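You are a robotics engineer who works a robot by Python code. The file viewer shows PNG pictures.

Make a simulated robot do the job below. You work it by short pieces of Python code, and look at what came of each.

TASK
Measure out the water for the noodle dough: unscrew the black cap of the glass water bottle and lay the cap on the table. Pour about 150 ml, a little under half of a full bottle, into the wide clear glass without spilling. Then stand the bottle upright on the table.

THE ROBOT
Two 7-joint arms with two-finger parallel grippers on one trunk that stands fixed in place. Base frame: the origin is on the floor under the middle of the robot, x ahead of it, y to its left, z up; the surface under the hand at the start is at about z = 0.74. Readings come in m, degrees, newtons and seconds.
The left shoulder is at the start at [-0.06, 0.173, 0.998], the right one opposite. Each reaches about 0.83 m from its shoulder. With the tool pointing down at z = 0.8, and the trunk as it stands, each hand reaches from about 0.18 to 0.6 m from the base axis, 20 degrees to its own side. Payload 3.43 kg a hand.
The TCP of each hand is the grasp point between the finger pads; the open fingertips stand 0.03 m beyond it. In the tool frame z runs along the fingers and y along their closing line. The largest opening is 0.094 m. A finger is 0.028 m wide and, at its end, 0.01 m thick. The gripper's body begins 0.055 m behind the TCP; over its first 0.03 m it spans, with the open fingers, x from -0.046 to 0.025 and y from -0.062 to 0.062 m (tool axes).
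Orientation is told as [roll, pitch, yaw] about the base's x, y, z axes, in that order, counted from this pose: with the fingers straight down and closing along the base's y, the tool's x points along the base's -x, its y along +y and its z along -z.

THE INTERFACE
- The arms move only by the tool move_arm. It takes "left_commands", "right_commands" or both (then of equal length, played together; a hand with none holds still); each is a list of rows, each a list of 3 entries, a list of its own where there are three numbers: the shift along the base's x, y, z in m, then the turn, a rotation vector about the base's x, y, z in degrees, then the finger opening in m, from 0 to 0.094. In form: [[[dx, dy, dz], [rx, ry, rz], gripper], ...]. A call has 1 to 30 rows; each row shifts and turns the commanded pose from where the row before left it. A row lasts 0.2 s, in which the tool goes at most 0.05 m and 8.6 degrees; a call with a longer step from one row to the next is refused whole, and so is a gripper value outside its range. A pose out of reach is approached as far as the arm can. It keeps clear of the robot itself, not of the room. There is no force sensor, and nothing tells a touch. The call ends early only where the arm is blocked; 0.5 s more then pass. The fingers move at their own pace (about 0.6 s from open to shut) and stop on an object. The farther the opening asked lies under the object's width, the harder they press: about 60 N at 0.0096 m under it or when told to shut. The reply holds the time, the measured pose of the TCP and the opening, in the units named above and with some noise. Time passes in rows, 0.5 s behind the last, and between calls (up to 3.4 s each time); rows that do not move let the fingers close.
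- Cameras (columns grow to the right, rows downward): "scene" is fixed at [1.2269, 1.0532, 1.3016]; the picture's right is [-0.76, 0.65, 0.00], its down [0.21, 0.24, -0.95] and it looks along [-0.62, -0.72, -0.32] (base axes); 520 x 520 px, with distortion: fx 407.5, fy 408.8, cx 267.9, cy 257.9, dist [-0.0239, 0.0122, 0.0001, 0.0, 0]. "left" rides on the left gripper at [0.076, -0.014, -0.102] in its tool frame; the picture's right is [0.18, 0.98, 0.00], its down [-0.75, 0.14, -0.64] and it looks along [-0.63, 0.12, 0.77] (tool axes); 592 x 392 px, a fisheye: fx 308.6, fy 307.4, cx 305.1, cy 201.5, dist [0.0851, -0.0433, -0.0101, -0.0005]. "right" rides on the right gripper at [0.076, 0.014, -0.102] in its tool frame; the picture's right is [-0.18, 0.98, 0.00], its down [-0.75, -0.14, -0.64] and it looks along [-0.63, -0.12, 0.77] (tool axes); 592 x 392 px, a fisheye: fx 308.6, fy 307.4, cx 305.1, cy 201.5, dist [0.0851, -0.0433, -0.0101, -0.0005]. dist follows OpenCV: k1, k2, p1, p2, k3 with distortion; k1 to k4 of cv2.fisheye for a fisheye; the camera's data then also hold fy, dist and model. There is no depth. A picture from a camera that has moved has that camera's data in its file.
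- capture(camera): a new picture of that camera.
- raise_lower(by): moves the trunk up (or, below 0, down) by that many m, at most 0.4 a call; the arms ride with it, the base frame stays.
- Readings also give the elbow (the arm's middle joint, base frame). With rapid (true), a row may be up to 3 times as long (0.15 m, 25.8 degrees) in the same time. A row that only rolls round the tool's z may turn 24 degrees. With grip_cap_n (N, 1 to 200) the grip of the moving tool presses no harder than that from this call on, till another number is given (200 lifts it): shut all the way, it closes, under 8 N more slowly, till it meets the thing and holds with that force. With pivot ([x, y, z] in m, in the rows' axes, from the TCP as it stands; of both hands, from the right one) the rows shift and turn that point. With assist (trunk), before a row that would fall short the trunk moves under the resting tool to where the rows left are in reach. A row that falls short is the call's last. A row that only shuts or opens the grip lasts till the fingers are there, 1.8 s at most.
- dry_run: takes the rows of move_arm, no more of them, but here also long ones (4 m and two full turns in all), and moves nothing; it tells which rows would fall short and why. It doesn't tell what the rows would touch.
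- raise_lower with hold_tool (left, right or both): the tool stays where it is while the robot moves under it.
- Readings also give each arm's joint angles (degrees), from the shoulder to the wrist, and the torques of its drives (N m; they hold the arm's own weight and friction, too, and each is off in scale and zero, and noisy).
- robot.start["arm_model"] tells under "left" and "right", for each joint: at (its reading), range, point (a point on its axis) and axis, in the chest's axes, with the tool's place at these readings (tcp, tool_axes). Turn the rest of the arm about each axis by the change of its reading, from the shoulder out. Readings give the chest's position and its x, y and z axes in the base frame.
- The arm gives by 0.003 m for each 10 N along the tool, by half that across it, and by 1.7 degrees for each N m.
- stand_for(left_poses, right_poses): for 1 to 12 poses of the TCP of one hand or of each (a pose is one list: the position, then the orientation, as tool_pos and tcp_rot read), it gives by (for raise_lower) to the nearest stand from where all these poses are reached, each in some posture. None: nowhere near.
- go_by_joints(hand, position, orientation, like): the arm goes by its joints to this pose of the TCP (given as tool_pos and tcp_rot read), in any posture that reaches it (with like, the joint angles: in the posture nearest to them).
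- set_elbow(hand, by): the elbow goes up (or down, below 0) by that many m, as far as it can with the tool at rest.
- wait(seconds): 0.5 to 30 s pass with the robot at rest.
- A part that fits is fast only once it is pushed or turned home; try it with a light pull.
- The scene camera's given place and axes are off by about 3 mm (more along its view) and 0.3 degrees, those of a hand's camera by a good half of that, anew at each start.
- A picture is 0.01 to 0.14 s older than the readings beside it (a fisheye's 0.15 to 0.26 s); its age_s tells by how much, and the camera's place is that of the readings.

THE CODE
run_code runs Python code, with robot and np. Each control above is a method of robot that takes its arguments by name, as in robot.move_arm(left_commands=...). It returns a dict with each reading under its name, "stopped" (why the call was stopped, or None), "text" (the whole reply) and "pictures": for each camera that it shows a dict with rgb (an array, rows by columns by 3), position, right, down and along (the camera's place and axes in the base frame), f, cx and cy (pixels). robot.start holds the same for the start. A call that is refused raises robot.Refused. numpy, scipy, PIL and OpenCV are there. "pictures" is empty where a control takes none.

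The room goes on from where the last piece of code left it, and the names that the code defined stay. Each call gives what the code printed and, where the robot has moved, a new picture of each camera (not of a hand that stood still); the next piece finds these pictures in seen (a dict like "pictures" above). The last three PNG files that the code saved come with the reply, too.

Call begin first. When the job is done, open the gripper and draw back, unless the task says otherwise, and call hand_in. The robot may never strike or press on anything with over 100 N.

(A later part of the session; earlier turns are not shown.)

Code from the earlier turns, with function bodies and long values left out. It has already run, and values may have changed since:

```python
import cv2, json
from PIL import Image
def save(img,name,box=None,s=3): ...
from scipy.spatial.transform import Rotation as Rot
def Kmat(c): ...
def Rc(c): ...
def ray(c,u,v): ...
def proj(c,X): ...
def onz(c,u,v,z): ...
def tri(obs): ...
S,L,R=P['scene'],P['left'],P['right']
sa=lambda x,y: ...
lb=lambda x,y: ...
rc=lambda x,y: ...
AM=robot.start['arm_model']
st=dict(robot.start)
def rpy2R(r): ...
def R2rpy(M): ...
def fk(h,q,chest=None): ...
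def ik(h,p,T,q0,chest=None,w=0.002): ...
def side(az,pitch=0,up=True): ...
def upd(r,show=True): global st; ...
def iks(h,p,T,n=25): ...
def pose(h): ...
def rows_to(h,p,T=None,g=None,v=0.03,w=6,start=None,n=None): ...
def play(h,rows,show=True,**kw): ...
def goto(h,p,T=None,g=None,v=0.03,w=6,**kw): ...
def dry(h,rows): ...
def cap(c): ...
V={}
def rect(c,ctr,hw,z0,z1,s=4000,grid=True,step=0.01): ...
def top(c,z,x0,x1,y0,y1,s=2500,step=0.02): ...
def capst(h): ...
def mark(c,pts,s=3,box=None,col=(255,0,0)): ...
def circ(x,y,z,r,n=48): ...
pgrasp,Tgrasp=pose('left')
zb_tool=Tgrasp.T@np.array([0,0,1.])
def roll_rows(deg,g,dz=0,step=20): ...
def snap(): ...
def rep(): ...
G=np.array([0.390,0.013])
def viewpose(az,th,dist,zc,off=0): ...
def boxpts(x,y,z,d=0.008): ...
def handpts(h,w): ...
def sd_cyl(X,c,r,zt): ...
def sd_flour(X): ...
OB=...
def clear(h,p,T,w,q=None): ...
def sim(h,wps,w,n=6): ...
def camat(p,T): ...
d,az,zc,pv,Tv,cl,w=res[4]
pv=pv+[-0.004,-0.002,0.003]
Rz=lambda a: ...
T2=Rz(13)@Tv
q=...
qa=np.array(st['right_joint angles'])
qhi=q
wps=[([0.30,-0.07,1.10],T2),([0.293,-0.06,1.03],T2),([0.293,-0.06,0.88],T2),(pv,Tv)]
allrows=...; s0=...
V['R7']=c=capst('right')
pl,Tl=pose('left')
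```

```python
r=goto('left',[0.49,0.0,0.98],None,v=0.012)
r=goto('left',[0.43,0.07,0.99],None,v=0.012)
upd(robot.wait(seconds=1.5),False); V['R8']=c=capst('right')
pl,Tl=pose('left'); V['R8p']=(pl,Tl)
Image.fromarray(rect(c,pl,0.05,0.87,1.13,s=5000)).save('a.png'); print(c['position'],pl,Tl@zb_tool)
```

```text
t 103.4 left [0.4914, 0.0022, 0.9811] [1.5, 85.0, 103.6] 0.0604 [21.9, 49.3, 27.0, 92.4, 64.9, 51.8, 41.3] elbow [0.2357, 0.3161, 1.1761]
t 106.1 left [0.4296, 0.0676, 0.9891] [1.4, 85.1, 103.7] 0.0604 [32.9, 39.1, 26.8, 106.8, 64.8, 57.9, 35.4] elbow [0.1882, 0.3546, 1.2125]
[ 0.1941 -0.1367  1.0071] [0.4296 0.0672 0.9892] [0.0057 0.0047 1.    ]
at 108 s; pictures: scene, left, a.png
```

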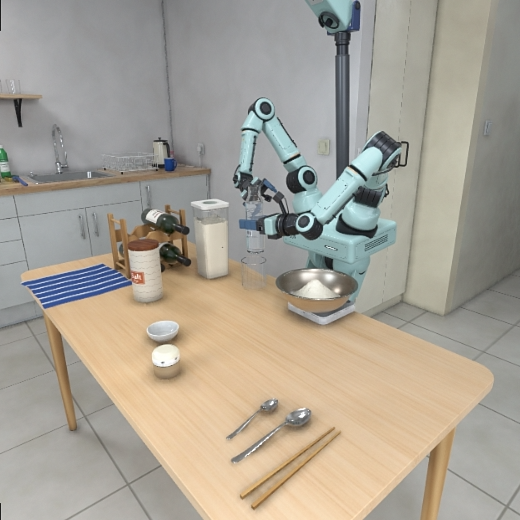

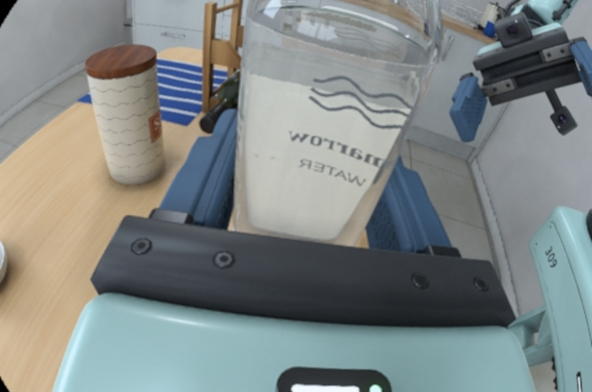

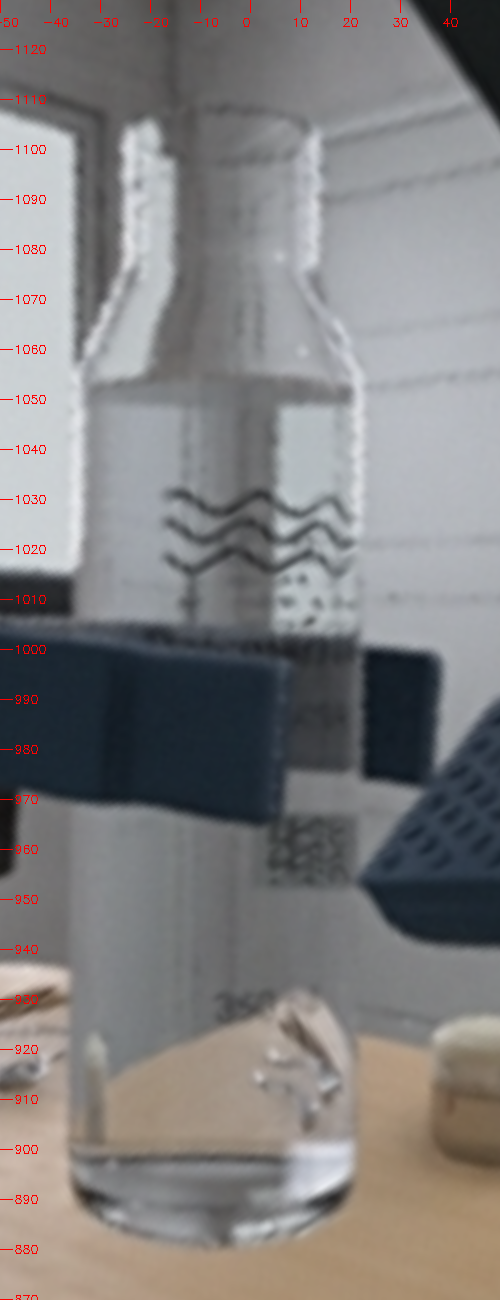

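```python
# bottle frame: h along axis from the outer bottom
HB=0.212; HT=0.098
def rout(h): return np.interp(h,[0,0.164,0.185,0.212],[0.0287,0.0287,0.0197,0.0197])
def retained(theta,wall=0.0025,level=None):
    h=np.linspace(0.005,HB,800); r=rout(h)-wall
    if level is not None: return (np.pi*r**2*(h<level)).sum()*(h[1]-h[0])*1e6
    t=np.radians(theta); d=np.clip((-r[-1]+(HB-h)/np.tan(t))/r,-1,1)
    A=r**2*(np.pi-np.arccos(d)+d*np.sqrt(1-d*d)); return A.sum()*(h[1]-h[0])*1e6
for wall in [0.002,0.003]:
    V0=retained(0,wall,0.161); print(wall,round(V0),[(t,round(V0-retained(t,wall))) for t in [55,60,62,64,66,68,70,72,74,76,77,78,79,80,81,82,84]])
off_tool=np.array([0,0,-0.002])
hs=np.linspace(0,HB,54); aa=np.linspace(0,2*np.pi,24,endpoint=False)
BP=np.array([[rout(h)*np.cos(a),rout(h)*np.sin(a),h-HT] for h in hs for a in aa])
def pourpose(theta,lip,u=188,phi=28):
    ua=np.radians(u); uv=np.array([np.cos(ua),np.sin(ua),0]); Rt=Rot.from_rotvec(np.cross([0,0,1],uv)*np.radians(theta)).as_matrix()
    az_g=np.degrees(np.arctan2(Tgrasp[1,2],Tgrasp[0,2]))
    T=Rt@Rz(u+90-phi-az_g)@Tgrasp
    ctr=np.array(lip)-Rt@(np.array([0,0,HB-HT])+uv*0.0185)
    return ctr-T@off_tool,T,ctr+BP@Rt.T
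def lipfor(theta,u=188):
    ua=np.radians(u); back=np.interp(theta,[0,30,50,60,90],[0.065,0.045,0.022,0.016,0.016])
    z=np.interp(theta,[0,30,50,60,70,80,90],[1.02,0.965,0.90,0.876,0.866,0.858,0.855])
    return np.array([G[0]-back*np.cos(ua),G[1]-back*np.sin(ua),z])
q=np.array(st['left_joint angles'])
for th in [0,15,30,40,50,55,60,65,70,75,80,85]:
    p,T,X=pourpose(th,lipfor(th)); q,e,a=ik('left',p,T,q)
    print(th,p.round(3),q.round(),round(e,4),clear('left',p,T,0.06,q),'bottle',{k:round(float(OB[k](X).min()),3) for k in('glass','table','flour')})
```

```text
0.002 350 [(55, -35), (60, -25), (62, -19), (64, -13), (66, -6), (68, 3), (70, 14), (72, 26), (74, 42), (76, 63), (77, 76), (78, 91), (79, 108), (80, 126), (81, 144), (82, 164), (84, 202)]
0.003 324 [(55, -34), (60, -25), (62, -21), (64, -15), (66, -9), (68, -1), (70, 8), (72, 19), (74, 33), (76, 51), (77, 62), (78, 75), (79, 90), (80, 107), (81, 125), (82, 143), (84, 181)]
0 [0.472 0.023 0.906] [13. 71. 15. 53. 41. 92. 55.] 0.0 {'flour': 0.113, 'glass': 0.051, 'bowl': 0.046, 'salt': 0.199, 'table': 0.125} bottle {'glass': 0.011, 'table': 0.068, 'flour': 0.128}
15 [0.491 0.025 0.887] [12. 73. 15. 47. 37. 89. 44.] 0.0 {'flour': 0.117, 'glass': 0.021, 'bowl': 0.046, 'salt': 0.182, 'table': 0.1} bottle {'glass': 0.041, 'table': 0.045, 'flour': 0.128}
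30 [0.506 0.028 0.875] [12. 72. 15. 48. 34. 83. 32.] 0.0 {'flour': 0.121, 'glass': 0.027, 'bowl': 0.057, 'salt': 0.17, 'table': 0.086} bottle {'glass': 0.054, 'table': 0.036, 'flour': 0.128}
40 [0.509 0.028 0.856] [13. 71. 15. 52. 32. 76. 21.] 0.0 {'flour': 0.121, 'glass': 0.027, 'bowl': 0.054, 'salt': 0.168, 'table': 0.067} bottle {'glass': 0.043, 'table': 0.024, 'flour': 0.127}
50 [0.51  0.028 0.84 ] [14. 69. 16. 58. 31. 68. 11.] 0.0 {'flour': 0.119, 'glass': 0.033, 'bowl': 0.046, 'salt': 0.169, 'table': 0.048} bottle {'glass': 0.023, 'table': 0.016, 'flour': 0.125}
55 [0.512 0.028 0.837] [15. 68. 17. 61. 31. 64.  6.] 0.0 {'flour': 0.119, 'glass': 0.038, 'bowl': 0.044, 'salt': 0.168, 'table': 0.043} bottle {'glass': 0.017, 'table': 0.018, 'flour': 0.125}
60 [0.513 0.028 0.834] [16. 67. 18. 64. 30. 60.  1.] 0.0 {'flour': 0.118, 'glass': 0.043, 'bowl': 0.042, 'salt': 0.168, 'table': 0.039} bottle {'glass': 0.01, 'table': 0.021, 'flour': 0.124}
65 [0.516 0.029 0.839] [16. 65. 20. 66. 30. 57. -4.] 0.0 {'flour': 0.119, 'glass': 0.05, 'bowl': 0.044, 'salt': 0.167, 'table': 0.043} bottle {'glass': 0.011, 'table': 0.032, 'flour': 0.124}
70 [0.518 0.029 0.843] [17. 64. 21. 69. 30. 53. -8.] 0.0 {'flour': 0.119, 'glass': 0.056, 'bowl': 0.045, 'salt': 0.166, 'table': 0.047} bottle {'glass': 0.011, 'table': 0.044, 'flour': 0.123}
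75 [0.52  0.029 0.849] [ 18.  62.  23.  72.  30.  49. -13.] 0.0 {'flour': 0.118, 'glass': 0.062, 'bowl': 0.046, 'salt': 0.167, 'table': 0.053} bottle {'glass': 0.011, 'table': 0.057, 'flour': 0.123}
80 [0.52  0.03  0.855] [ 20.  61.  25.  76.  31.  45. -18.] 0.0 {'flour': 0.118, 'glass': 0.067, 'bowl': 0.048, 'salt': 0.168, 'table': 0.059} bottle {'glass': 0.011, 'table': 0.071, 'flour': 0.123}
85 [0.52  0.03  0.864] [ 21.  59.  27.  79.  31.  41. -23.] 0.0 {'flour': 0.117, 'glass': 0.071, 'bowl': 0.05, 'salt': 0.169, 'table': 0.069} bottle {'glass': 0.013, 'table': 0.088, 'flour': 0.122}
at 108 s; pictures: none, as the robot has not moved
```

```python
p,T,X=pourpose(0,lipfor(0)+[0.03,0.004,0.03])
r=goto('left',p,T,v=0.012,w=3)
r=goto('right',*wps[2],v=0.025)
r=goto('right',*wps[3],v=0.015,w=4)
upd(robot.wait(seconds=1),False); V['G0']=c=capst('right'); print(c['position'])
Image.fromarray(rect(c,G,0.065,0.71,0.90,s=6000)).save('a.png')
```

```text
t 111.3 left [0.5036, 0.0284, 0.9367] [-2.9, 85.0, 66.9] 0.0604 [11.0, 76.4, 19.4, 35.6, 38.5, 98.8, 65.1] elbow [0.2885, 0.2322, 1.0461]
t 113.6 right [0.2925, -0.0596, 0.8797] [77.8, -41.0, -12.0] 0.094 [16.1, 43.1, -7.5, 136.1, -89.1, -69.1, 37.0] elbow [0.2205, -0.3123, 1.2039]
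t 115.1 right [0.3009, -0.0601, 0.83] [77.8, -41.2, -24.7] 0.094 [20.3, 54.3, -4.8, 136.6, -73.9, -73.6, 22.2] elbow [0.2454, -0.3206, 1.1456]
[ 0.1873 -0.1138  0.8078]
at 116 s; pictures: scene, right, left, a.png
```

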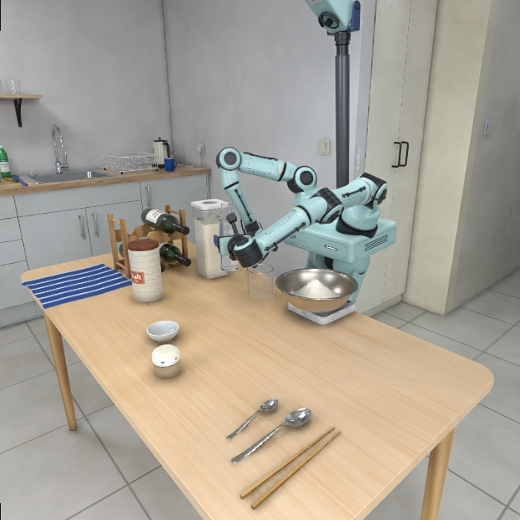

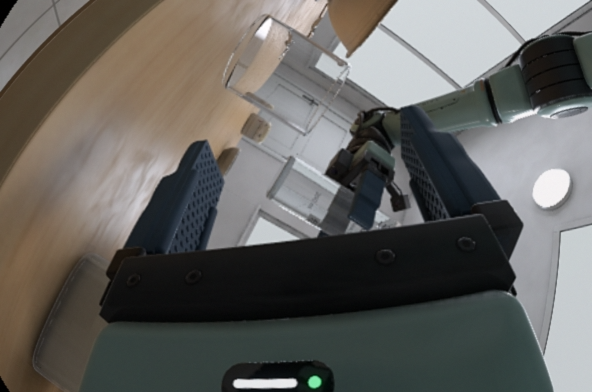

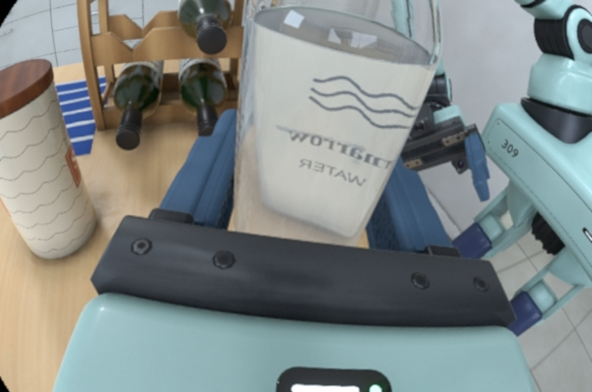

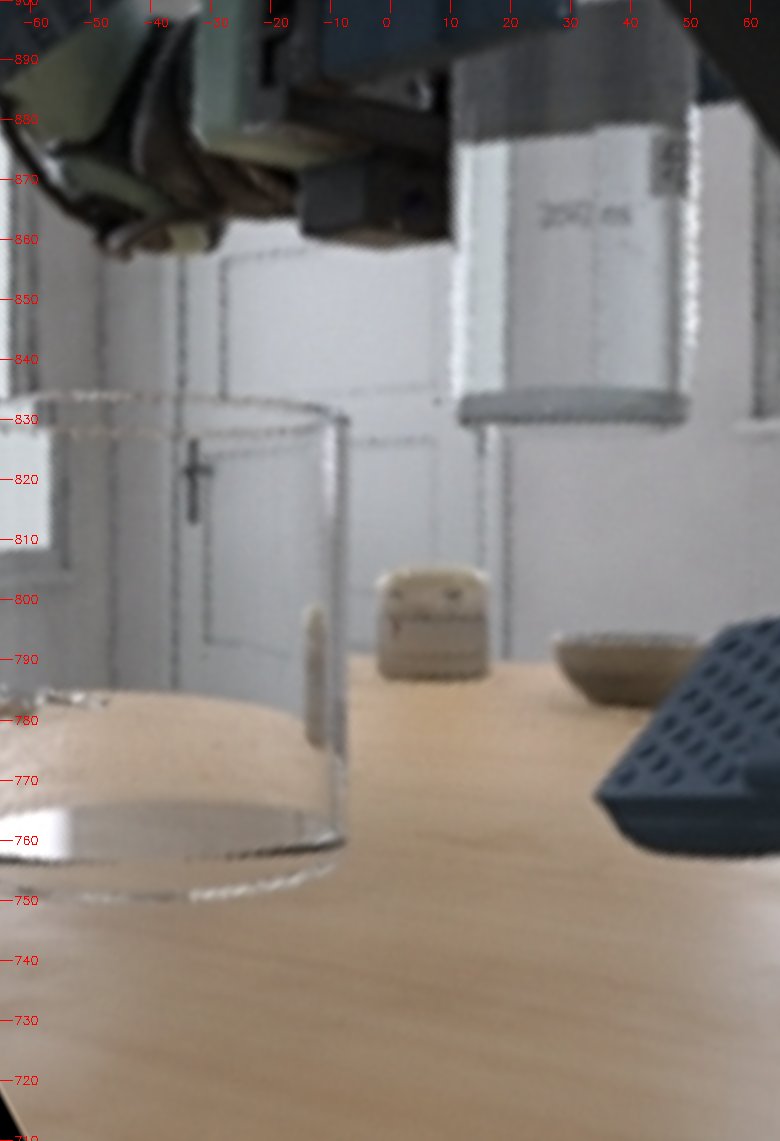

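```python
S2=cap('scene')
a=cv2.resize(S['rgb'][190:340,150:370],None,fx=4.5,fy=4.5,interpolation=cv2.INTER_CUBIC); b=cv2.resize(S2['rgb'][190:340,150:370],None,fx=4.5,fy=4.5,interpolation=cv2.INTER_CUBIC)
Image.fromarray(np.vstack([a,b])).save('a.png')
save(V['G0']['rgb'],'b.png',(200,0,380,160),6)
```

```text
at 116 s; pictures: a.png, b.png
```

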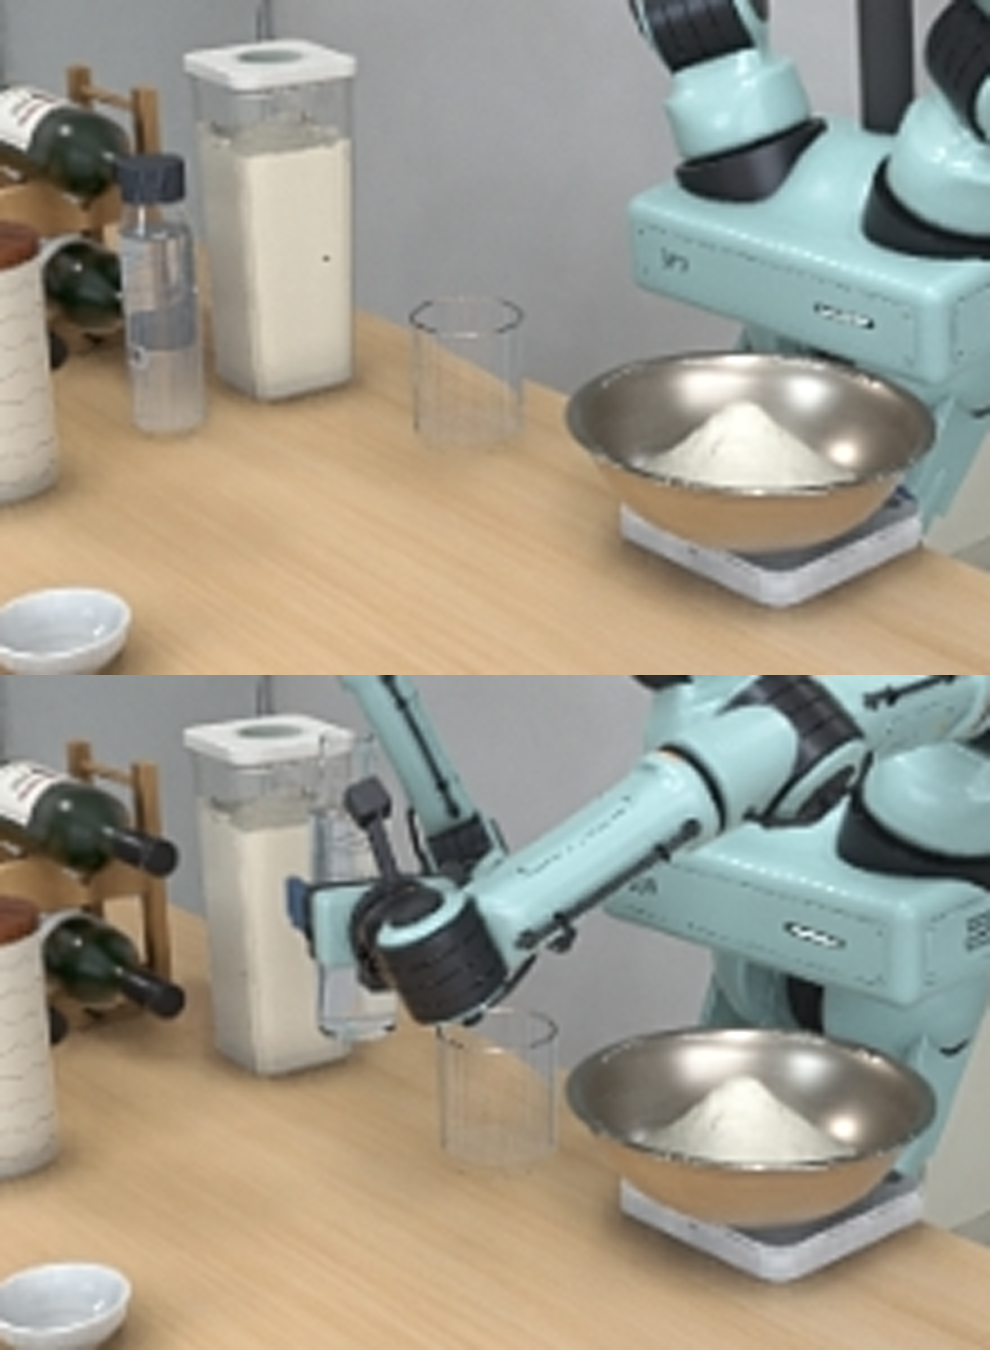

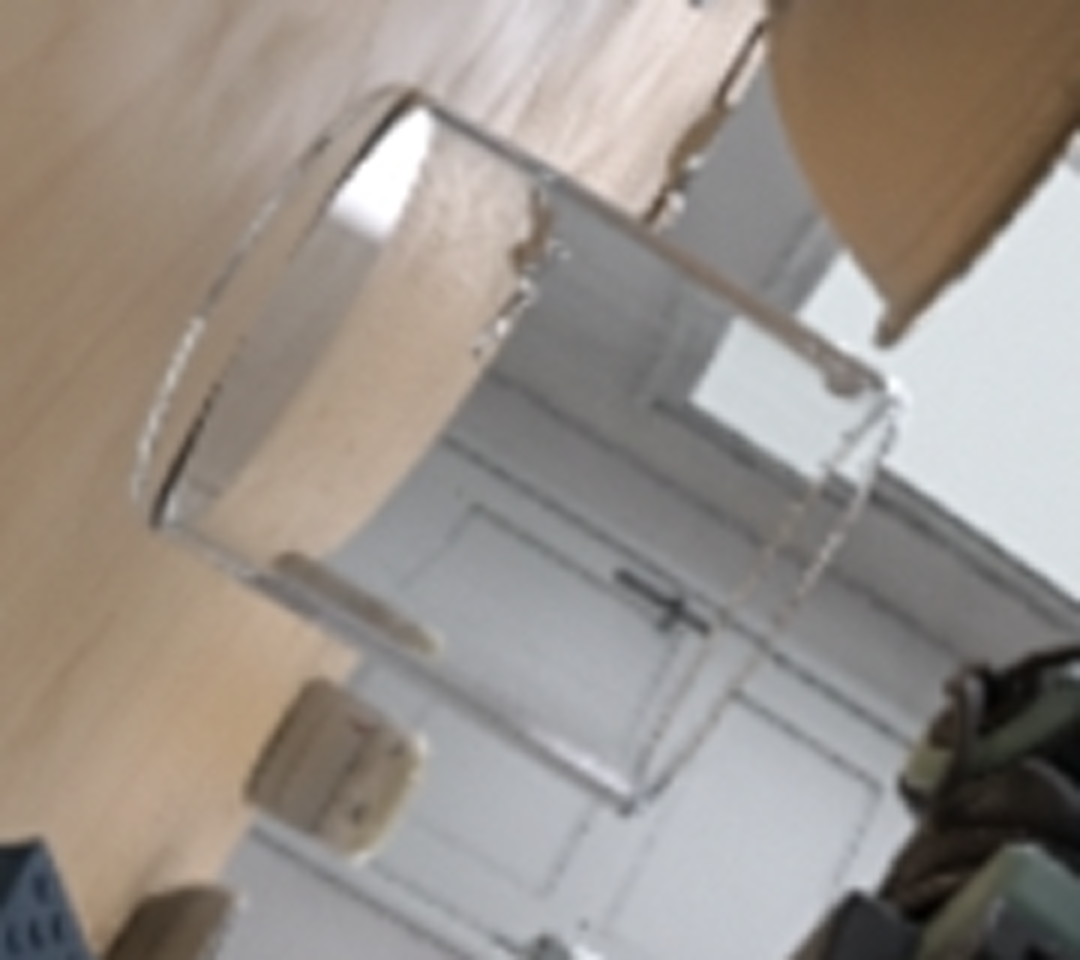

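```python
c=V['G0']
sb=lambda x,y:(S2,150+(x+.5)/4.5-.5,190+(y-675+.5)/4.5-.5)
sb0=lambda x,y:(S,150+(x+.5)/4.5-.5,190+(y+.5)/4.5-.5)
gb=lambda x,y:(c,200+(x+.5)/6-.5,(y+.5)/6-.5)
print('old (scene)',onz(*sb0(466,316),0.837),'new (scene)',onz(*sb(497,1030),0.837))
print(tri([sb(497,1030),gb(775,605)]))
# rim fit from right cam: two silhouette corners
o,d1=ray(*gb(903,392)); o,d2=ray(*gb(628,808)); a1,a2=np.arctan2(d1[1],d1[0]),np.arctan2(d2[1],d2[0])
D=0.043/np.sin(abs(a1-a2)/2); am=(a1+a2)/2; print(np.degrees([a1,a2]),D,o[:2]+D*np.array([np.cos(am),np.sin(am)]))
for p,T in [(np.array([0.2925,-0.0596,0.8797]),T2),(pv,Tv)]: print(clear('right',p,T,0.094))
```

```text
old (scene) [0.3909 0.007  0.837 ] new (scene) [0.428  0.0889 0.837 ]
(array([0.4391, 0.1063, 0.843 ]), [0.003, 0.003])
[49.0879 33.9523] 0.3265017073780211 [0.4318 0.1026]
{'flour': 0.036, 'glass': 0.035, 'bowl': 0.2, 'salt': 0.324, 'table': 0.079}
{'flour': 0.046, 'glass': 0.038, 'bowl': 0.174, 'salt': 0.319, 'table': 0.031}
at 116 s; pictures: none, as the robot has not moved
```

```python
Gold=G.copy(); G=np.array([0.431,0.098])
Image.fromarray(top(L,0.833,0.20,0.54,0.12,0.46,2500)).save('a.png')
def evalplan(u,phi,q0,ths=(20,40,55,65,75,85),verbose=False):
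    q=q0.copy(); best={}; worst=0; wmax=0; mm=999
    lo,hi=np.array(AM['left']['range']).T
    for th in ths:
        p,T,X=pourpose(th,lipfor(th,u),u,phi); q,e,a=ik('left',p,T,q); cl=clear('left',p,T,0.06,q)
        cl['b_bowl']=round(float(OB['bowl'](X).min()),3); cl['b_flour']=round(float(OB['flour'](X).min()),3)
        for k in cl: best[k]=min(best.get(k,9),cl[k])
        pts=fk('left',q)[2]; wmax=max(wmax,np.linalg.norm(p-0.205*T[:,2]-pts[1])); worst=max(worst,e); mm=min(mm,(q-lo).min(),(hi-q).min())
        if verbose: print(th,p.round(3),q.round(),round(e,4),cl)
    return round(worst,4),round(wmax,3),round(mm),best
q0=np.array(st['left_joint angles'])
for u in [195,205,215,225]:
    for phi in [15,30,45,60]:
        print(u,phi,evalplan(u,phi,q0))
```

```text
195 15 (np.float64(0.0), np.float64(0.593), 35, {'flour': 0.226, 'glass': 0.025, 'bowl': -0.007, 'salt': 0.226, 'table': 0.037, 'b_bowl': 0.059, 'b_flour': 0.213})
195 30 (np.float64(0.0461), np.float64(0.633), 1, {'flour': 0.225, 'glass': 0.021, 'bowl': 0.01, 'salt': 0.22, 'table': 0.042, 'b_bowl': 0.059, 'b_flour': 0.213})
195 45 (np.float64(0.0456), np.float64(0.671), 1, {'flour': 0.216, 'glass': 0.022, 'bowl': 0.029, 'salt': 0.216, 'table': 0.043, 'b_bowl': 0.059, 'b_flour': 0.213})
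195 60 (np.float64(0.0596), np.float64(0.703), 1, {'flour': 0.209, 'glass': 0.03, 'bowl': 0.044, 'salt': 0.216, 'table': 0.047, 'b_bowl': 0.059, 'b_flour': 0.213})
205 15 (np.float64(0.0), np.float64(0.559), 47, {'flour': 0.236, 'glass': 0.025, 'bowl': -0.019, 'salt': 0.251, 'table': 0.037, 'b_bowl': 0.049, 'b_flour': 0.218})
205 30 (np.float64(0.0), np.float64(0.6), 29, {'flour': 0.246, 'glass': 0.021, 'bowl': -0.004, 'salt': 0.244, 'table': 0.042, 'b_bowl': 0.049, 'b_flour': 0.218})
205 45 (np.float64(0.065), np.float64(0.641), 1, {'flour': 0.238, 'glass': 0.022, 'bowl': 0.011, 'salt': 0.241, 'table': 0.043, 'b_bowl': 0.049, 'b_flour': 0.218})
205 60 (np.float64(0.0402), np.float64(0.678), 1, {'flour': 0.229, 'glass': 0.03, 'bowl': 0.029, 'salt': 0.24, 'table': 0.047, 'b_bowl': 0.049, 'b_flour': 0.218})
215 15 (np.float64(0.0), np.float64(0.522), 57, {'flour': 0.245, 'glass': 0.025, 'bowl': -0.036, 'salt': 0.274, 'table': 0.037, 'b_bowl': 0.036, 'b_flour': 0.222})
215 30 (np.float64(0.0), np.float64(0.564), 43, {'flour': 0.254, 'glass': 0.021, 'bowl': -0.018, 'salt': 0.266, 'table': 0.042, 'b_bowl': 0.036, 'b_flour': 0.222})
215 45 (np.float64(0.0), np.float64(0.607), 23, {'flour': 0.259, 'glass': 0.022, 'bowl': -0.005, 'salt': 0.262, 'table': 0.043, 'b_bowl': 0.036, 'b_flour': 0.222})
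215 60 (np.float64(0.0173), np.float64(0.648), 3, {'flour': 0.248, 'glass': 0.03, 'bowl': 0.009, 'salt': 0.261, 'table': 0.047, 'b_bowl': 0.036, 'b_flour': 0.222})
225 15 (np.float64(0.0), np.float64(0.483), 46, {'flour': 0.255, 'glass': 0.025, 'bowl': -0.047, 'salt': 0.297, 'table': 0.037, 'b_bowl': 0.018, 'b_flour': 0.227})
225 30 (np.float64(0.0), np.float64(0.525), 47, {'flour': 0.262, 'glass': 0.021, 'bowl': -0.032, 'salt': 0.289, 'table': 0.042, 'b_bowl': 0.018, 'b_flour': 0.227})
225 45 (np.float64(0.0), np.float64(0.57), 38, {'flour': 0.266, 'glass': 0.022, 'bowl': -0.021, 'salt': 0.282, 'table': 0.043, 'b_bowl': 0.018, 'b_flour': 0.227})
225 60 (np.float64(0.0), np.float64(0.613), 17, {'flour': 0.253, 'glass': 0.03, 'bowl': -0.006, 'salt': 0.279, 'table': 0.047, 'b_bowl': 0.018, 'b_flour': 0.227})
at 116 s; pictures: a.png
```

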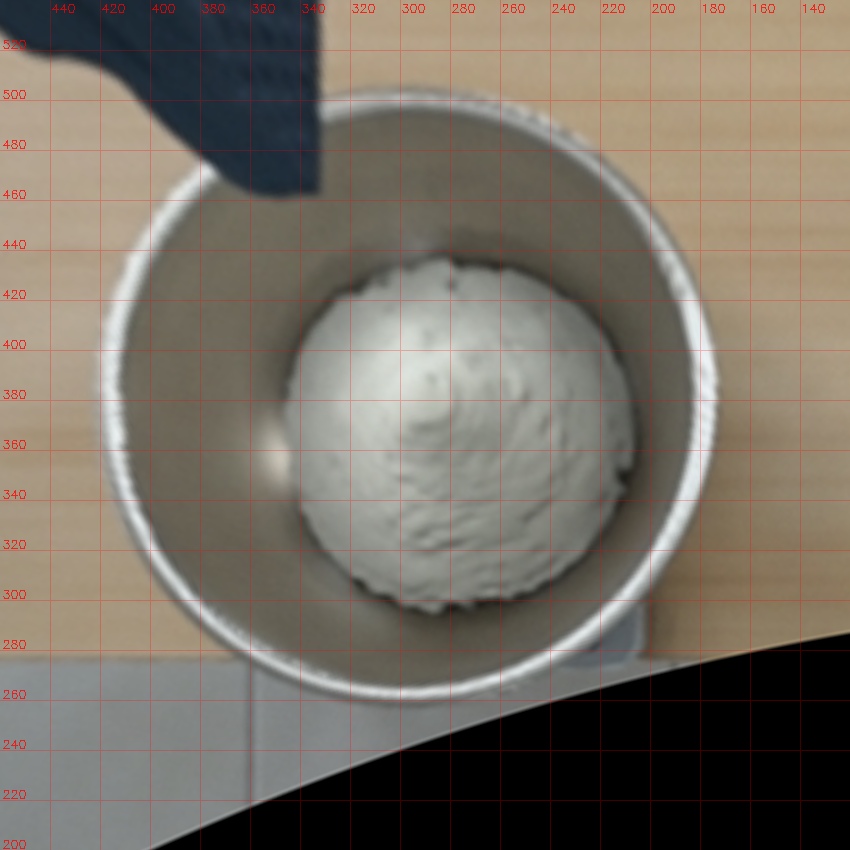

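```python
OB['bowl']=lambda X:sd_cyl(X,(0.382,0.297),0.127,0.836)
shl=fk('left',st['left_joint angles'])[2][1]
out=[]
for u in range(-60,260,10):
    for phi in range(0,181,10):
        m=9; wmax=0; wmin=9; who=''
        for th in (58,66,75,85):
            p,T,X=pourpose(th,lipfor(th,u),u,phi); cl=clear('left',p,T,0.06)
            cl['b_bowl']=OB['bowl'](X).min(); cl['b_flour']=OB['flour'](X).min()
            k=min(cl,key=cl.get)
            if cl[k]<m: m=cl[k]; who=k
            d=np.linalg.norm(p-0.205*T[:,2]-shl); wmax=max(wmax,d); wmin=min(wmin,d)
        if m>0.02 and wmax<0.605 and wmin>0.27: out.append((u,phi,round(m,3),who,round(wmin,2),round(wmax,3)))
from itertools import groupby
for u,g in groupby(out,key=lambda x:x[0]): print(u,[(a[1],float(a[2]),a[3],float(a[5])) for a in g][::2])
```

```text
-10 [(0, 0.022, 'table', 0.457), (20, 0.032, 'bowl', 0.409)]
0 [(10, 0.023, 'flour', 0.466), (30, 0.039, 'flour', 0.429), (50, 0.032, 'bowl', 0.393), (70, 0.028, 'bowl', 0.36)]
10 [(50, 0.042, 'glass', 0.424), (70, 0.049, 'bowl', 0.382), (90, 0.052, 'bowl', 0.346)]
20 [(60, 0.045, 'table', 0.431), (80, 0.053, 'glass', 0.382), (100, 0.053, 'glass', 0.337)]
30 [(70, 0.049, 'table', 0.431), (90, 0.057, 'glass', 0.375), (110, 0.05, 'glass', 0.323)]
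40 [(70, 0.023, 'flour', 0.457), (90, 0.057, 'glass', 0.394), (110, 0.05, 'glass', 0.333), (160, 0.04, 'bowl', 0.273)]
50 [(80, 0.023, 'flour', 0.449), (100, 0.053, 'glass', 0.381), (120, 0.045, 'table', 0.319), (140, 0.04, 'glass', 0.276)]
60 [(100, 0.025, 'flour', 0.406), (120, 0.04, 'b_flour', 0.342), (140, 0.04, 'glass', 0.297), (160, 0.04, 'b_flour', 0.287), (180, 0.022, 'table', 0.317)]
at 116 s; pictures: none, as the robot has not moved
```

```python
for u,phi in [(0,40),(0,60),(10,60),(10,90),(20,90),(20,110),(30,120)]:
    print('u',u,'phi',phi)
    for th in (58,82):
        p,T,X=pourpose(th,lipfor(th,u),u,phi); print(' th',th,p.round(3),clear('left',p,T,0.06),round(OB['bowl'](X).min(),3))
        sol=iks('left',p,T,14); shown=set()
        for m,q,el in sol:
            key=(q[5]>0,q[6]>0)
            if key in shown: continue
            shown.add(key); print('    ',round(m),q.round(),el.round(2))
```

```text
u 0 phi 40
 th 58 [0.308 0.1   0.835] {'flour': 0.097, 'glass': 0.041, 'bowl': 0.039, 'salt': 0.333, 'table': 0.041} 0.05
     28 [-47.  58. -16. 119. -66.  64. -65.] [0.19 0.03 1.24]
     28 [-31.  56.   2. 119. 105. -77. 120.] [0.23 0.08 1.22]
 th 82 [0.3   0.1   0.859] {'flour': 0.059, 'glass': 0.069, 'bowl': 0.051, 'salt': 0.298, 'table': 0.063} 0.051
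     35 [ -61.   60.  -36.  112.  -33.   58. -114.] [ 0.15 -0.01  1.25]
     35 [-38.  53.  -7. 112. 126. -73.  84.] [0.21 0.07 1.25]
     1 [-88. 117. -90. 112.  51.  70. 171.] [ 0.01 -0.15  1.01]
u 0 phi 60
 th 58 [0.308 0.099 0.835] {'flour': 0.141, 'glass': 0.046, 'bowl': 0.029, 'salt': 0.355, 'table': 0.045} 0.05
     15 [-78.  67. -54. 132. -42.  13. -89.] [ 0.08 -0.06  1.24]
     15 [-28.  45.   3. 132.  90. -60. 124.] [0.21 0.13 1.26]
     1 [-90.  89. -70. 132.  65.  21. 171.] [ 0.01 -0.13  1.16]
 th 82 [0.3   0.099 0.858] {'flour': 0.104, 'glass': 0.071, 'bowl': 0.038, 'salt': 0.319, 'table': 0.068} 0.051
     26 [-28.  40.  -0. 121. -58.  58. -99.] [0.2  0.15 1.28]
     26 [-21.  41.   8. 121. 118. -62.  83.] [0.21 0.16 1.27]
     13 [-86.  99. -87. 121.  59.  59. 159.] [ 0.04 -0.14  1.11]
u 10 phi 60
 th 58 [0.31  0.078 0.835] {'flour': 0.11, 'glass': 0.046, 'bowl': 0.05, 'salt': 0.342, 'table': 0.045} 0.063
     23 [-45.  49. -13. 124. -71.  51. -60.] [0.19 0.06 1.27]
     23 [-11.  52.  25. 124.  93. -79. 126.] [0.25 0.17 1.21]
 th 82 [0.301 0.076 0.858] {'flour': 0.075, 'glass': 0.071, 'bowl': 0.058, 'salt': 0.306, 'table': 0.068} 0.062
     32 [-16.  45.  17. 115. -58.  70. -89.] [0.23 0.17 1.25]
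     32 [-26.  44.   4. 115. 128. -64.  86.] [0.21 0.14 1.26]
     2 [-84. 103. -90. 115.  58.  70. 170.] [ 0.04 -0.14  1.08]
u 10 phi 90
 th 58 [0.31  0.077 0.834] {'flour': 0.153, 'glass': 0.057, 'bowl': 0.052, 'salt': 0.368, 'table': 0.061} 0.063
     6 [ -71.   53.  -54.  141.  -13.  -15. -126.] [0.11 0.   1.29]
     6 [-16.  35.   7. 141.  63. -41. 141.] [0.2  0.2  1.28]
     6 [ -11.   36.   12.  141. -117.   44.  -41.] [0.2  0.21 1.28]
 th 82 [0.302 0.075 0.858] {'flour': 0.15, 'glass': 0.076, 'bowl': 0.062, 'salt': 0.345, 'table': 0.087} 0.062
     19 [ -16.   29.    3.  128.  -50.   31. -108.] [0.17 0.21 1.3 ]
     19 [-12.  30.   7. 128. 127. -33.  74.] [0.18 0.22 1.3 ]
     16 [ 104.  -68.  103.  128. -111.  -47.  -33.] [ 0.09 -0.06  1.24]
     8 [102. -76.  98. 128.  75.  55. 144.] [ 0.09 -0.08  1.21]
u 20 phi 90
 th 58 [0.316 0.056 0.834] {'flour': 0.13, 'glass': 0.057, 'bowl': 0.07, 'salt': 0.351, 'table': 0.061} 0.074
     11 [ -37.   39.  -11.  136. -105.   34.  -32.] [0.18 0.13 1.29]
     11 [-24.  38.   4. 136.  75. -42. 144.] [0.2  0.16 1.28]
     11 [ 98. -67. 118. 136. -66. -14. -54.] [ 0.06 -0.07  1.25]
 th 82 [0.308 0.053 0.858] {'flour': 0.13, 'glass': 0.076, 'bowl': 0.082, 'salt': 0.34, 'table': 0.087} 0.071
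     22 [ -34.   33.  -15.  125.  -33.   27. -110.] [0.17 0.16 1.31]
     22 [ -6.  33.  18. 125. 122. -39.  91.] [0.19 0.23 1.28]
     11 [101. -73. 102. 125.  70.  51. 161.] [ 0.08 -0.08  1.23]
     1 [ 100.  -83.   95.  125. -103.  -62.  -23.] [ 0.07 -0.11  1.18]
u 20 phi 110
 th 58 [0.316 0.055 0.834] {'flour': 0.138, 'glass': 0.05, 'bowl': 0.07, 'salt': 0.351, 'table': 0.05} 0.074
     2 [ -5.  35.  11. 145.  33. -38. 166.] [0.2  0.23 1.27]
     2 [-82.  90. -78. 145. -48. -63. -67.] [ 0.06 -0.12  1.15]
     2 [  23.   44.   42.  145. -135.   52.  -37.] [0.22 0.31 1.21]
     2 [-64.  52. -53. 145. 156.  34.  65.] [0.13 0.02 1.29]
 th 82 [0.308 0.052 0.858] {'flour': 0.138, 'glass': 0.072, 'bowl': 0.076, 'salt': 0.36, 'table': 0.073} 0.071
     13 [ -15.   27.   -4.  134.  -22.    7. -133.] [0.16 0.22 1.31]
     13 [-36.  29. -27. 134.  52.  11. 156.] [0.15 0.17 1.32]
     13 [ -35.   29.  -27.  134. -129.  -10.  -22.] [0.16 0.18 1.32]
     13 [ 33.  39.  52. 134.  96. -34. 101.] [0.19 0.34 1.22]
u 30 phi 120
 th 58 [0.325 0.036 0.835] {'flour': 0.114, 'glass': 0.046, 'bowl': 0.078, 'salt': 0.333, 'table': 0.045} 0.084
     2 [ -65.   57.  -53.  145.  -21.  -44. -106.] [ 0.13 -0.    1.27]
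     2 [ 10.  42.  28. 145.  30. -50. 167.] [0.22 0.27 1.23]
     2 [  17.   45.   35.  145. -147.   53.  -19.] [0.23 0.29 1.21]
     2 [ -10.   38.    7.  145. -159.   44.    5.] [0.21 0.21 1.26]
 th 82 [0.318 0.031 0.858] {'flour': 0.113, 'glass': 0.071, 'bowl': 0.083, 'salt': 0.338, 'table': 0.068} 0.074
     10 [ -10.   28.    1.  137.  -13.   -6. -135.] [0.17 0.23 1.3 ]
     10 [ 10.  30.  24. 137.  54. -11. 154.] [0.18 0.28 1.27]
     10 [  32.   40.   50.  137. -108.   26.  -50.] [0.19 0.34 1.22]
     10 [-60.  45. -57. 137. 106.  36. 119.] [0.14 0.07 1.31]
at 116 s; pictures: none, as the robot has not moved
```

```python
from scipy.spatial import cKDTree
U,PHI=4,70
def armcloud(h,p,T,w,q):
    X=p+handpts(h,w)@T.T; pts=fk(h,q)[2]
    Y=np.vstack([np.linspace(p-0.1*T[:,2],p-0.205*T[:,2],8),np.linspace(pts[5],pts[3],15),np.linspace(pts[3],pts[1],15)])
    return np.vstack([X,Y]),np.r_[np.zeros(len(X)),np.full(len(Y),0.05)]
def gap(A,Bc):
    from scipy.spatial.distance import cdist
    return (cdist(A[0],Bc[0])-A[1][:,None]-Bc[1][None]).min()
pv2=pose('right')[0]+[-0.008,-0.035,-0.008]; Tv2=Rz(3)@Tv
qr,e,a=ik('right',pv2,Tv2,np.array(st['right_joint angles'])); print(qr.round(),clear('right',pv2,Tv2,0.094,qr)); RC=armcloud('right',pv2,Tv2,0.094,qr)
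def upright(p,az):
    az_g=np.degrees(np.arctan2(Tgrasp[1,2],Tgrasp[0,2])); return np.array(p),Rz(az-az_g)@Tgrasp
def bpts(p,T): 
    Rb=T@Tgrasp.T; return p+T@off_tool+BP@Rb.T
az1=U+90-PHI
route=[upright([0.50,0.04,1.02],-100),upright([0.50,0.08,1.03],-60),upright([0.50,0.11,1.03],-20),upright([0.50,0.13,1.03],az1),
  pourpose(25,[0.50,0.12,1.10],U,PHI)[:2],pourpose(50,[0.44,0.10,1.0],U,PHI)[:2],pourpose(56,lipfor(56,U)+[0,0,0.05],U,PHI)[:2]]+[pourpose(t,lipfor(t,U),U,PHI)[:2] for t in (60,66,72,78,84)]
def simroute(route,q,start):
    p0,T0=start
    for p1,T1 in route:
        rv=Rot.from_matrix(T1@T0.T).as_rotvec(); best={}
        for s in np.linspace(0,1,5)[1:]:
            p=p0+s*(p1-p0); T=Rot.from_rotvec(rv*s).as_matrix()@T0
            q,e,a=ik('left',p,T,q); cl=clear('left',p,T,0.06,q); X=bpts(p,T)
            for k in('glass','bowl','table'): cl['b_'+k]=round(float(OB[k](X).min()),3)
            A=armcloud('left',p,T,0.06,q); cl['R']=round(float(gap((np.vstack([A[0],X[::3]]),np.r_[A[1],np.zeros(len(X[::3]))]),RC)),3); del cl['salt']
            for k in cl: best[k]=min(best.get(k,9),cl[k])
        print(p1.round(3),q.round(),round(e,4),best); p0,T0=p1,T1
simroute(route,np.array(st['left_joint angles']),pose('left'))
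s0=pose('left'); allrows=[]
for p,T in route:
    allrows+=rows_to('left',p,T,start=s0,n=2); s0=(p,T)
dry('left',allrows)
```

```text
[ 23.  53. -10. 133. -84. -74.  27.] {'flour': 0.039, 'glass': 0.162, 'bowl': 0.229, 'salt': 0.321, 'table': 0.022}
[0.5  0.04 1.02] [16. 56. 21. 62. 45. 84. 64.] 0.0 {'flour': 0.13, 'glass': 0.078, 'bowl': 0.096, 'table': 0.176, 'b_glass': 0.033, 'b_bowl': 0.137, 'b_table': 0.12, 'R': 0.19}
[0.5  0.08 1.03] [ 30.  35.  28. 105.  83.  47.  32.] 0.0 {'flour': 0.15, 'glass': 0.143, 'bowl': 0.151, 'table': 0.241, 'b_glass': 0.087, 'b_bowl': 0.131, 'b_table': 0.185, 'R': 0.213}
[0.5  0.11 1.03] [ 17.  27.  21. 128. 160.  55. -21.] 0.0 {'flour': 0.168, 'glass': 0.151, 'bowl': 0.154, 'table': 0.249, 'b_glass': 0.094, 'b_bowl': 0.115, 'b_table': 0.192, 'R': 0.203}
[0.5  0.13 1.03] [ -76.  113. -102.  122.  158.   22.  114.] 0.0 {'flour': 0.131, 'glass': 0.151, 'bowl': 0.153, 'table': 0.247, 'b_glass': 0.094, 'b_bowl': 0.108, 'b_table': 0.192, 'R': -0.001}
[0.437 0.116 1.004] [-88.  80. -89. 128. 127.  10. 108.] 0.0 {'flour': 0.139, 'glass': 0.132, 'bowl': 0.148, 'table': 0.23, 'b_glass': 0.066, 'b_bowl': 0.081, 'b_table': 0.164, 'R': -0.02}
[0.342 0.094 0.939] [-86.  47. -64. 133. 127. -19.  91.] 0.0 {'flour': 0.136, 'glass': 0.069, 'bowl': 0.09, 'table': 0.156, 'b_glass': 0.052, 'b_bowl': 0.07, 'b_table': 0.116, 'R': 0.089}
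[0.309 0.09  0.886] [-82.  52. -58. 136. 129. -13.  94.] 0.0 {'flour': 0.137, 'glass': 0.051, 'bowl': 0.057, 'table': 0.101, 'b_glass': 0.057, 'b_bowl': 0.078, 'b_table': 0.077, 'R': 0.059}
[0.308 0.09  0.833] [-75.  60. -53. 134. 130.  -7.  96.] 0.0 {'flour': 0.142, 'glass': 0.05, 'bowl': 0.037, 'table': 0.048, 'b_glass': 0.01, 'b_bowl': 0.055, 'b_table': 0.038, 'R': 0.041}
[0.304 0.09  0.839] [-67.  51. -45. 132. 131. -17.  87.] 0.0 {'flour': 0.14, 'glass': 0.053, 'bowl': 0.037, 'table': 0.049, 'b_glass': 0.011, 'b_bowl': 0.055, 'b_table': 0.042, 'R': 0.042}
[0.302 0.09  0.845] [-59.  45. -38. 129. 136. -26.  77.] 0.0 {'flour': 0.135, 'glass': 0.06, 'bowl': 0.039, 'table': 0.054, 'b_glass': 0.011, 'b_bowl': 0.055, 'b_table': 0.056, 'R': 0.045}
[0.3   0.09  0.852] [-53.  42. -31. 125. 141. -33.  68.] 0.0 {'flour': 0.126, 'glass': 0.065, 'bowl': 0.041, 'table': 0.061, 'b_glass': 0.011, 'b_bowl': 0.055, 'b_table': 0.069, 'R': 0.049}
[0.3   0.09  0.861] [-47.  40. -27. 121. 146. -41.  59.] 0.0 {'flour': 0.119, 'glass': 0.07, 'bowl': 0.043, 'table': 0.069, 'b_glass': 0.012, 'b_bowl': 0.055, 'b_table': 0.082, 'R': 0.054}
every row is in reach
at 116 s; pictures: scene
```

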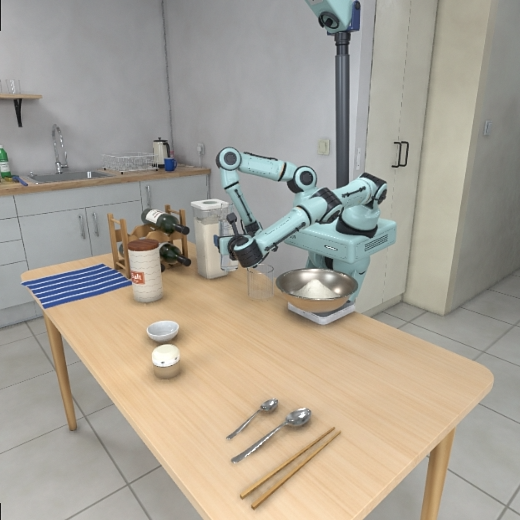

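```python
def tilt_of(T): return np.degrees(np.arccos((T@zb_tool)[2]))
qa,e,a=ik('left',*upright([0.50,0.06,1.04],-80),np.array([25,42,25,88,65,62,45.])); print(qa.round(),e)
qd,e,a=ik('left',*pourpose(58,lipfor(58,U),U,PHI)[:2],np.array([-20,42,8,135,85,-58,128.])); print(qd.round(),e)
qc,e,a=ik('left',*pourpose(48,[0.47,0.10,1.02],U,PHI)[:2],np.array([-10,35,10,120,90,-45,120.])); print(qc.round(),e)
qe,e,a=ik('left',*pourpose(55,lipfor(55,U)+[0,0,0.06],U,PHI)[:2],qd); print(qe.round(),e)
best=None
for q7 in range(30,130,3):
    qb=np.array([12,36,18,98,85,0,q7]); p,T,pts=fk('left',qb); t=tilt_of(T)
    if best is None or t<best[0]: best=(t,qb)
qb=best[1]
QS=[qa,qb,qc,qe,qd]
for qA,qB in zip(QS[:-1],QS[1:]):
    for s in np.linspace(0,1,6)[1:]:
        q=qA+s*(qB-qA); p,T,pts=fk('left',q); X=bpts(p,T); cl=clear('left',p,T,0.06,q); A=armcloud('left',p,T,0.06,q)
        print(q.round(),p.round(3),'tilt',round(tilt_of(T)),'min',min(cl.values()),'b',round(min(OB[k](X).min() for k in OB),3),'R',round(gap(A,RC),3),'elb',pts[3].round(2))
```

```text
[22. 42. 22. 86. 60. 64. 53.] 1.1270609154335112e-06
[-20.  42.   9. 135.  83. -56. 127.] 1.2147400059033455e-07
[-20.  26.  13. 128.  92. -61. 109.] 1.8385987327901235e-06
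[-22.  31.  12. 137.  91. -59. 120.] 2.049083100747717e-06
[20. 41. 21. 89. 65. 51. 53.] [0.529 0.056 1.026] tilt 5 min 0.145 b 0.096 R 0.245 elb [0.21 0.31 1.22]
[18. 40. 21. 91. 70. 38. 53.] [0.552 0.06  1.009] tilt 12 min 0.145 b 0.088 R 0.247 elb [0.21 0.31 1.22]
[16. 38. 20. 93. 75. 25. 53.] [0.568 0.071 0.99 ] tilt 19 min 0.134 b 0.077 R 0.247 elb [0.21 0.3  1.23]
[14. 37. 19. 96. 80. 13. 54.] [0.574 0.089 0.969] tilt 26 min 0.123 b 0.062 R 0.247 elb [0.21 0.29 1.24]
[12. 36. 18. 98. 85.  0. 54.] [0.569 0.111 0.949] tilt 34 min 0.111 b 0.045 R 0.246 elb [0.2  0.29 1.25]
[  6.  34.  17. 104.  86. -12.  65.] [0.534 0.087 0.936] tilt 42 min 0.095 b 0.014 R 0.204 elb [0.2  0.27 1.26]
[ -1.  32.  16. 110.  88. -24.  76.] [0.495 0.075 0.929] tilt 49 min 0.067 b 0.007 R 0.167 elb [0.19 0.25 1.28]
[ -7.  30.  15. 116.  89. -37.  87.] [0.454 0.073 0.93 ] tilt 52 min 0.059 b 0.011 R 0.136 elb [0.18 0.23 1.29]
[-14.  28.  14. 122.  91. -49.  98.] [0.413 0.08  0.939] tilt 52 min 0.062 b 0.038 R 0.115 elb [0.17 0.22 1.3 ]
[-20.  26.  13. 128.  92. -61. 109.] [0.374 0.094 0.956] tilt 48 min 0.076 b 0.07 R 0.108 elb [0.15 0.2  1.32]
[-20.  27.  13. 129.  92. -61. 111.] [0.362 0.092 0.943] tilt 49 min 0.065 b 0.069 R 0.094 elb [0.16 0.2  1.31]
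[-21.  28.  13. 131.  92. -60. 113.] [0.349 0.091 0.93 ] tilt 51 min 0.059 b 0.069 R 0.082 elb [0.16 0.2  1.31]
[-21.  29.  13. 133.  92. -60. 116.] [0.336 0.09  0.918] tilt 52 min 0.056 b 0.068 R 0.072 elb [0.17 0.19 1.31]
[-22.  30.  12. 135.  91. -59. 118.] [0.323 0.09  0.907] tilt 54 min 0.053 b 0.067 R 0.066 elb [0.17 0.19 1.31]
[-22.  31.  12. 137.  91. -59. 120.] [0.309 0.09  0.896] tilt 55 min 0.056 b 0.066 R 0.064 elb [0.17 0.19 1.31]
[-22.  33.  11. 136.  90. -58. 121.] [0.31  0.09  0.884] tilt 56 min 0.051 b 0.055 R 0.058 elb [0.18 0.18 1.3 ]
[-22.  35.  11. 136.  88. -58. 123.] [0.31  0.09  0.872] tilt 56 min 0.048 b 0.045 R 0.052 elb [0.19 0.18 1.29]
[-21.  37.  10. 136.  87. -57. 124.] [0.31 0.09 0.86] tilt 57 min 0.041 b 0.034 R 0.047 elb [0.2  0.17 1.28]
[-21.  40.  10. 135.  85. -57. 126.] [0.31  0.09  0.847] tilt 57 min 0.037 b 0.023 R 0.044 elb [0.21 0.17 1.27]
[-20.  42.   9. 135.  83. -56. 127.] [0.308 0.09  0.834] tilt 58 min 0.037 b 0.012 R 0.041 elb [0.21 0.16 1.27]
at 116 s; pictures: none, as the robot has not moved
```

```python
def fix7(q):
    q=np.array(q,float); ts=[(tilt_of(fk('left',np.r_[q[:6],a])[1]),a) for a in np.arange(20,150,1.)]; q[6]=min(ts)[1]; return q
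qa2=fix7([20,32,20,86,68,38,0]); qb=fix7([13,24,18,90,85,0,0]); qb2=fix7([-2,19,16,104,98,-36,0])
qc,e,a=ik('left',*pourpose(42,[0.48,0.10,1.07],U,PHI)[:2],np.array([-15,22,13,122,95,-60,110.])); print(qc.round(),e)
QS=[qa,qa2,qb,qb2,qc,qe]
for qA,qB in zip(QS[:-1],QS[1:]):
    for s in np.linspace(0,1,4)[1:]:
        q=qA+s*(qB-qA); p,T,pts=fk('left',q); X=bpts(p,T); cl=clear('left',p,T,0.06,q); A=armcloud('left',p,T,0.06,q)
        print(q.round(),p.round(3),'tilt',round(tilt_of(T)),'min',min(cl.values()),'b',round(min(OB[k](X).min() for k in OB),3),'R',round(gap(A,RC),3),'elb',pts[3].round(2))
```

```text
[-20.  23.  15. 126.  90. -64. 109.] 4.0511329295254867e-07
[22. 39. 22. 86. 63. 55. 56.] [0.53  0.076 1.052] tilt 4 min 0.169 b 0.12 R 0.247 elb [0.2  0.32 1.22]
[21. 35. 21. 86. 65. 47. 59.] [0.557 0.097 1.068] tilt 7 min 0.192 b 0.142 R 0.247 elb [0.19 0.32 1.24]
[20. 32. 20. 86. 68. 38. 62.] [0.581 0.123 1.087] tilt 10 min 0.219 b 0.169 R 0.247 elb [0.18 0.31 1.25]
[18. 29. 19. 87. 74. 25. 63.] [0.602 0.142 1.098] tilt 12 min 0.236 b 0.191 R 0.247 elb [0.17 0.31 1.27]
[15. 27. 19. 89. 79. 13. 63.] [0.613 0.165 1.108] tilt 15 min 0.252 b 0.204 R 0.247 elb [0.16 0.3  1.28]
[13. 24. 18. 90. 85.  0. 64.] [0.614 0.191 1.116] tilt 19 min 0.266 b 0.208 R 0.247 elb [0.15 0.29 1.29]
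[  8.  22.  17.  95.  89. -12.  68.] [0.593 0.174 1.098] tilt 26 min 0.251 b 0.186 R 0.247 elb [0.15 0.28 1.3 ]
[  3.  21.  17.  99.  94. -24.  73.] [0.562 0.161 1.081] tilt 32 min 0.231 b 0.162 R 0.247 elb [0.14 0.27 1.31]
[ -2.  19.  16. 104.  98. -36.  77.] [0.524 0.154 1.066] tilt 39 min 0.205 b 0.137 R 0.247 elb [0.13 0.26 1.32]
[ -8.  20.  16. 111.  95. -45.  88.] [0.479 0.123 1.031] tilt 43 min 0.16 b 0.103 R 0.234 elb [0.14 0.24 1.32]
[-14.  22.  15. 119.  93. -54.  98.] [0.434 0.104 1.008] tilt 44 min 0.132 b 0.081 R 0.182 elb [0.14 0.23 1.32]
[-20.  23.  15. 126.  90. -64. 109.] [0.391 0.094 0.996] tilt 42 min 0.117 b 0.079 R 0.143 elb [0.14 0.21 1.33]
[-21.  26.  14. 130.  91. -62. 112.] [0.367 0.09  0.96 ] tilt 46 min 0.081 b 0.075 R 0.105 elb [0.15 0.2  1.32]
[-22.  28.  13. 133.  91. -60. 116.] [0.34  0.088 0.926] tilt 51 min 0.061 b 0.072 R 0.076 elb [0.16 0.19 1.31]
[-22.  31.  12. 137.  91. -59. 120.] [0.309 0.09  0.896] tilt 55 min 0.056 b 0.066 R 0.064 elb [0.17 0.19 1.31]
at 116 s; pictures: none, as the robot has not moved
```

```python
r=goto('right',pv2,Tv2,v=0.012,w=3)
r=goto('left',[0.505,0.035,1.0],upright([0,0,0],-105)[1],v=0.012,w=3)
r=goto('left',*fk('left',qa)[:2],v=0.012,w=3)
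def jrows(qA,qB,n,start=None):
    s=np.linspace(0,1,n+1); s=s-0.6*np.sin(2*np.pi*s)/(2*np.pi)
    p0,T0=start if start else pose('left'); pA,TA,_=fk('left',qA); dp0=p0-pA; dr0=Rot.from_matrix(T0@TA.T).as_rotvec(); rows=[]
    for x in s[1:]:
        p,T,_=fk('left',qA+x*(qB-qA)); p=p+(1-x)*dp0; T=Rot.from_rotvec((1-x)*dr0).as_matrix()@T
        rows.append([(p-p0).tolist(),Rot.from_matrix(T@T0.T).as_rotvec(degrees=True).tolist(),0.0]); p0,T0=p,T
    return rows
print(qa2.round()); r=play('left',jrows(qa,qa2,12)); print(tilt_of(pose('left')[1]))
```

```text
t 117.8 right [0.2931, -0.0935, 0.824] [77.6, -41.2, -21.7] 0.094 [23.8, 53.1, -9.1, 133.5, -84.3, -74.0, 26.7] elbow [0.2359, -0.3403, 1.1453]
t 119.8 left [0.5031, 0.0319, 1.0006] [-2.7, 84.5, 72.3] 0.0604 [13.2, 62.8, 20.8, 52.1, 41.8, 90.1, 65.6] elbow [0.2762, 0.2662, 1.1177]
t 122.5 left [0.4993, 0.0622, 1.0392] [-2.1, 84.9, 97.7] 0.0604 [24.0, 42.4, 24.7, 86.3, 58.5, 62.7, 53.3] elbow [0.2103, 0.3245, 1.2058]
[20. 32. 20. 86. 68. 38. 62.]
t 125.3 left [0.5805, 0.1214, 1.0859] [-3.7, 75.2, 126.1] 0.0604 [20.9, 32.0, 21.6, 86.6, 68.1, 36.7, 61.1] elbow [0.1815, 0.3165, 1.2545]
9.7007526683694
at 125 s; pictures: scene, right, left
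```

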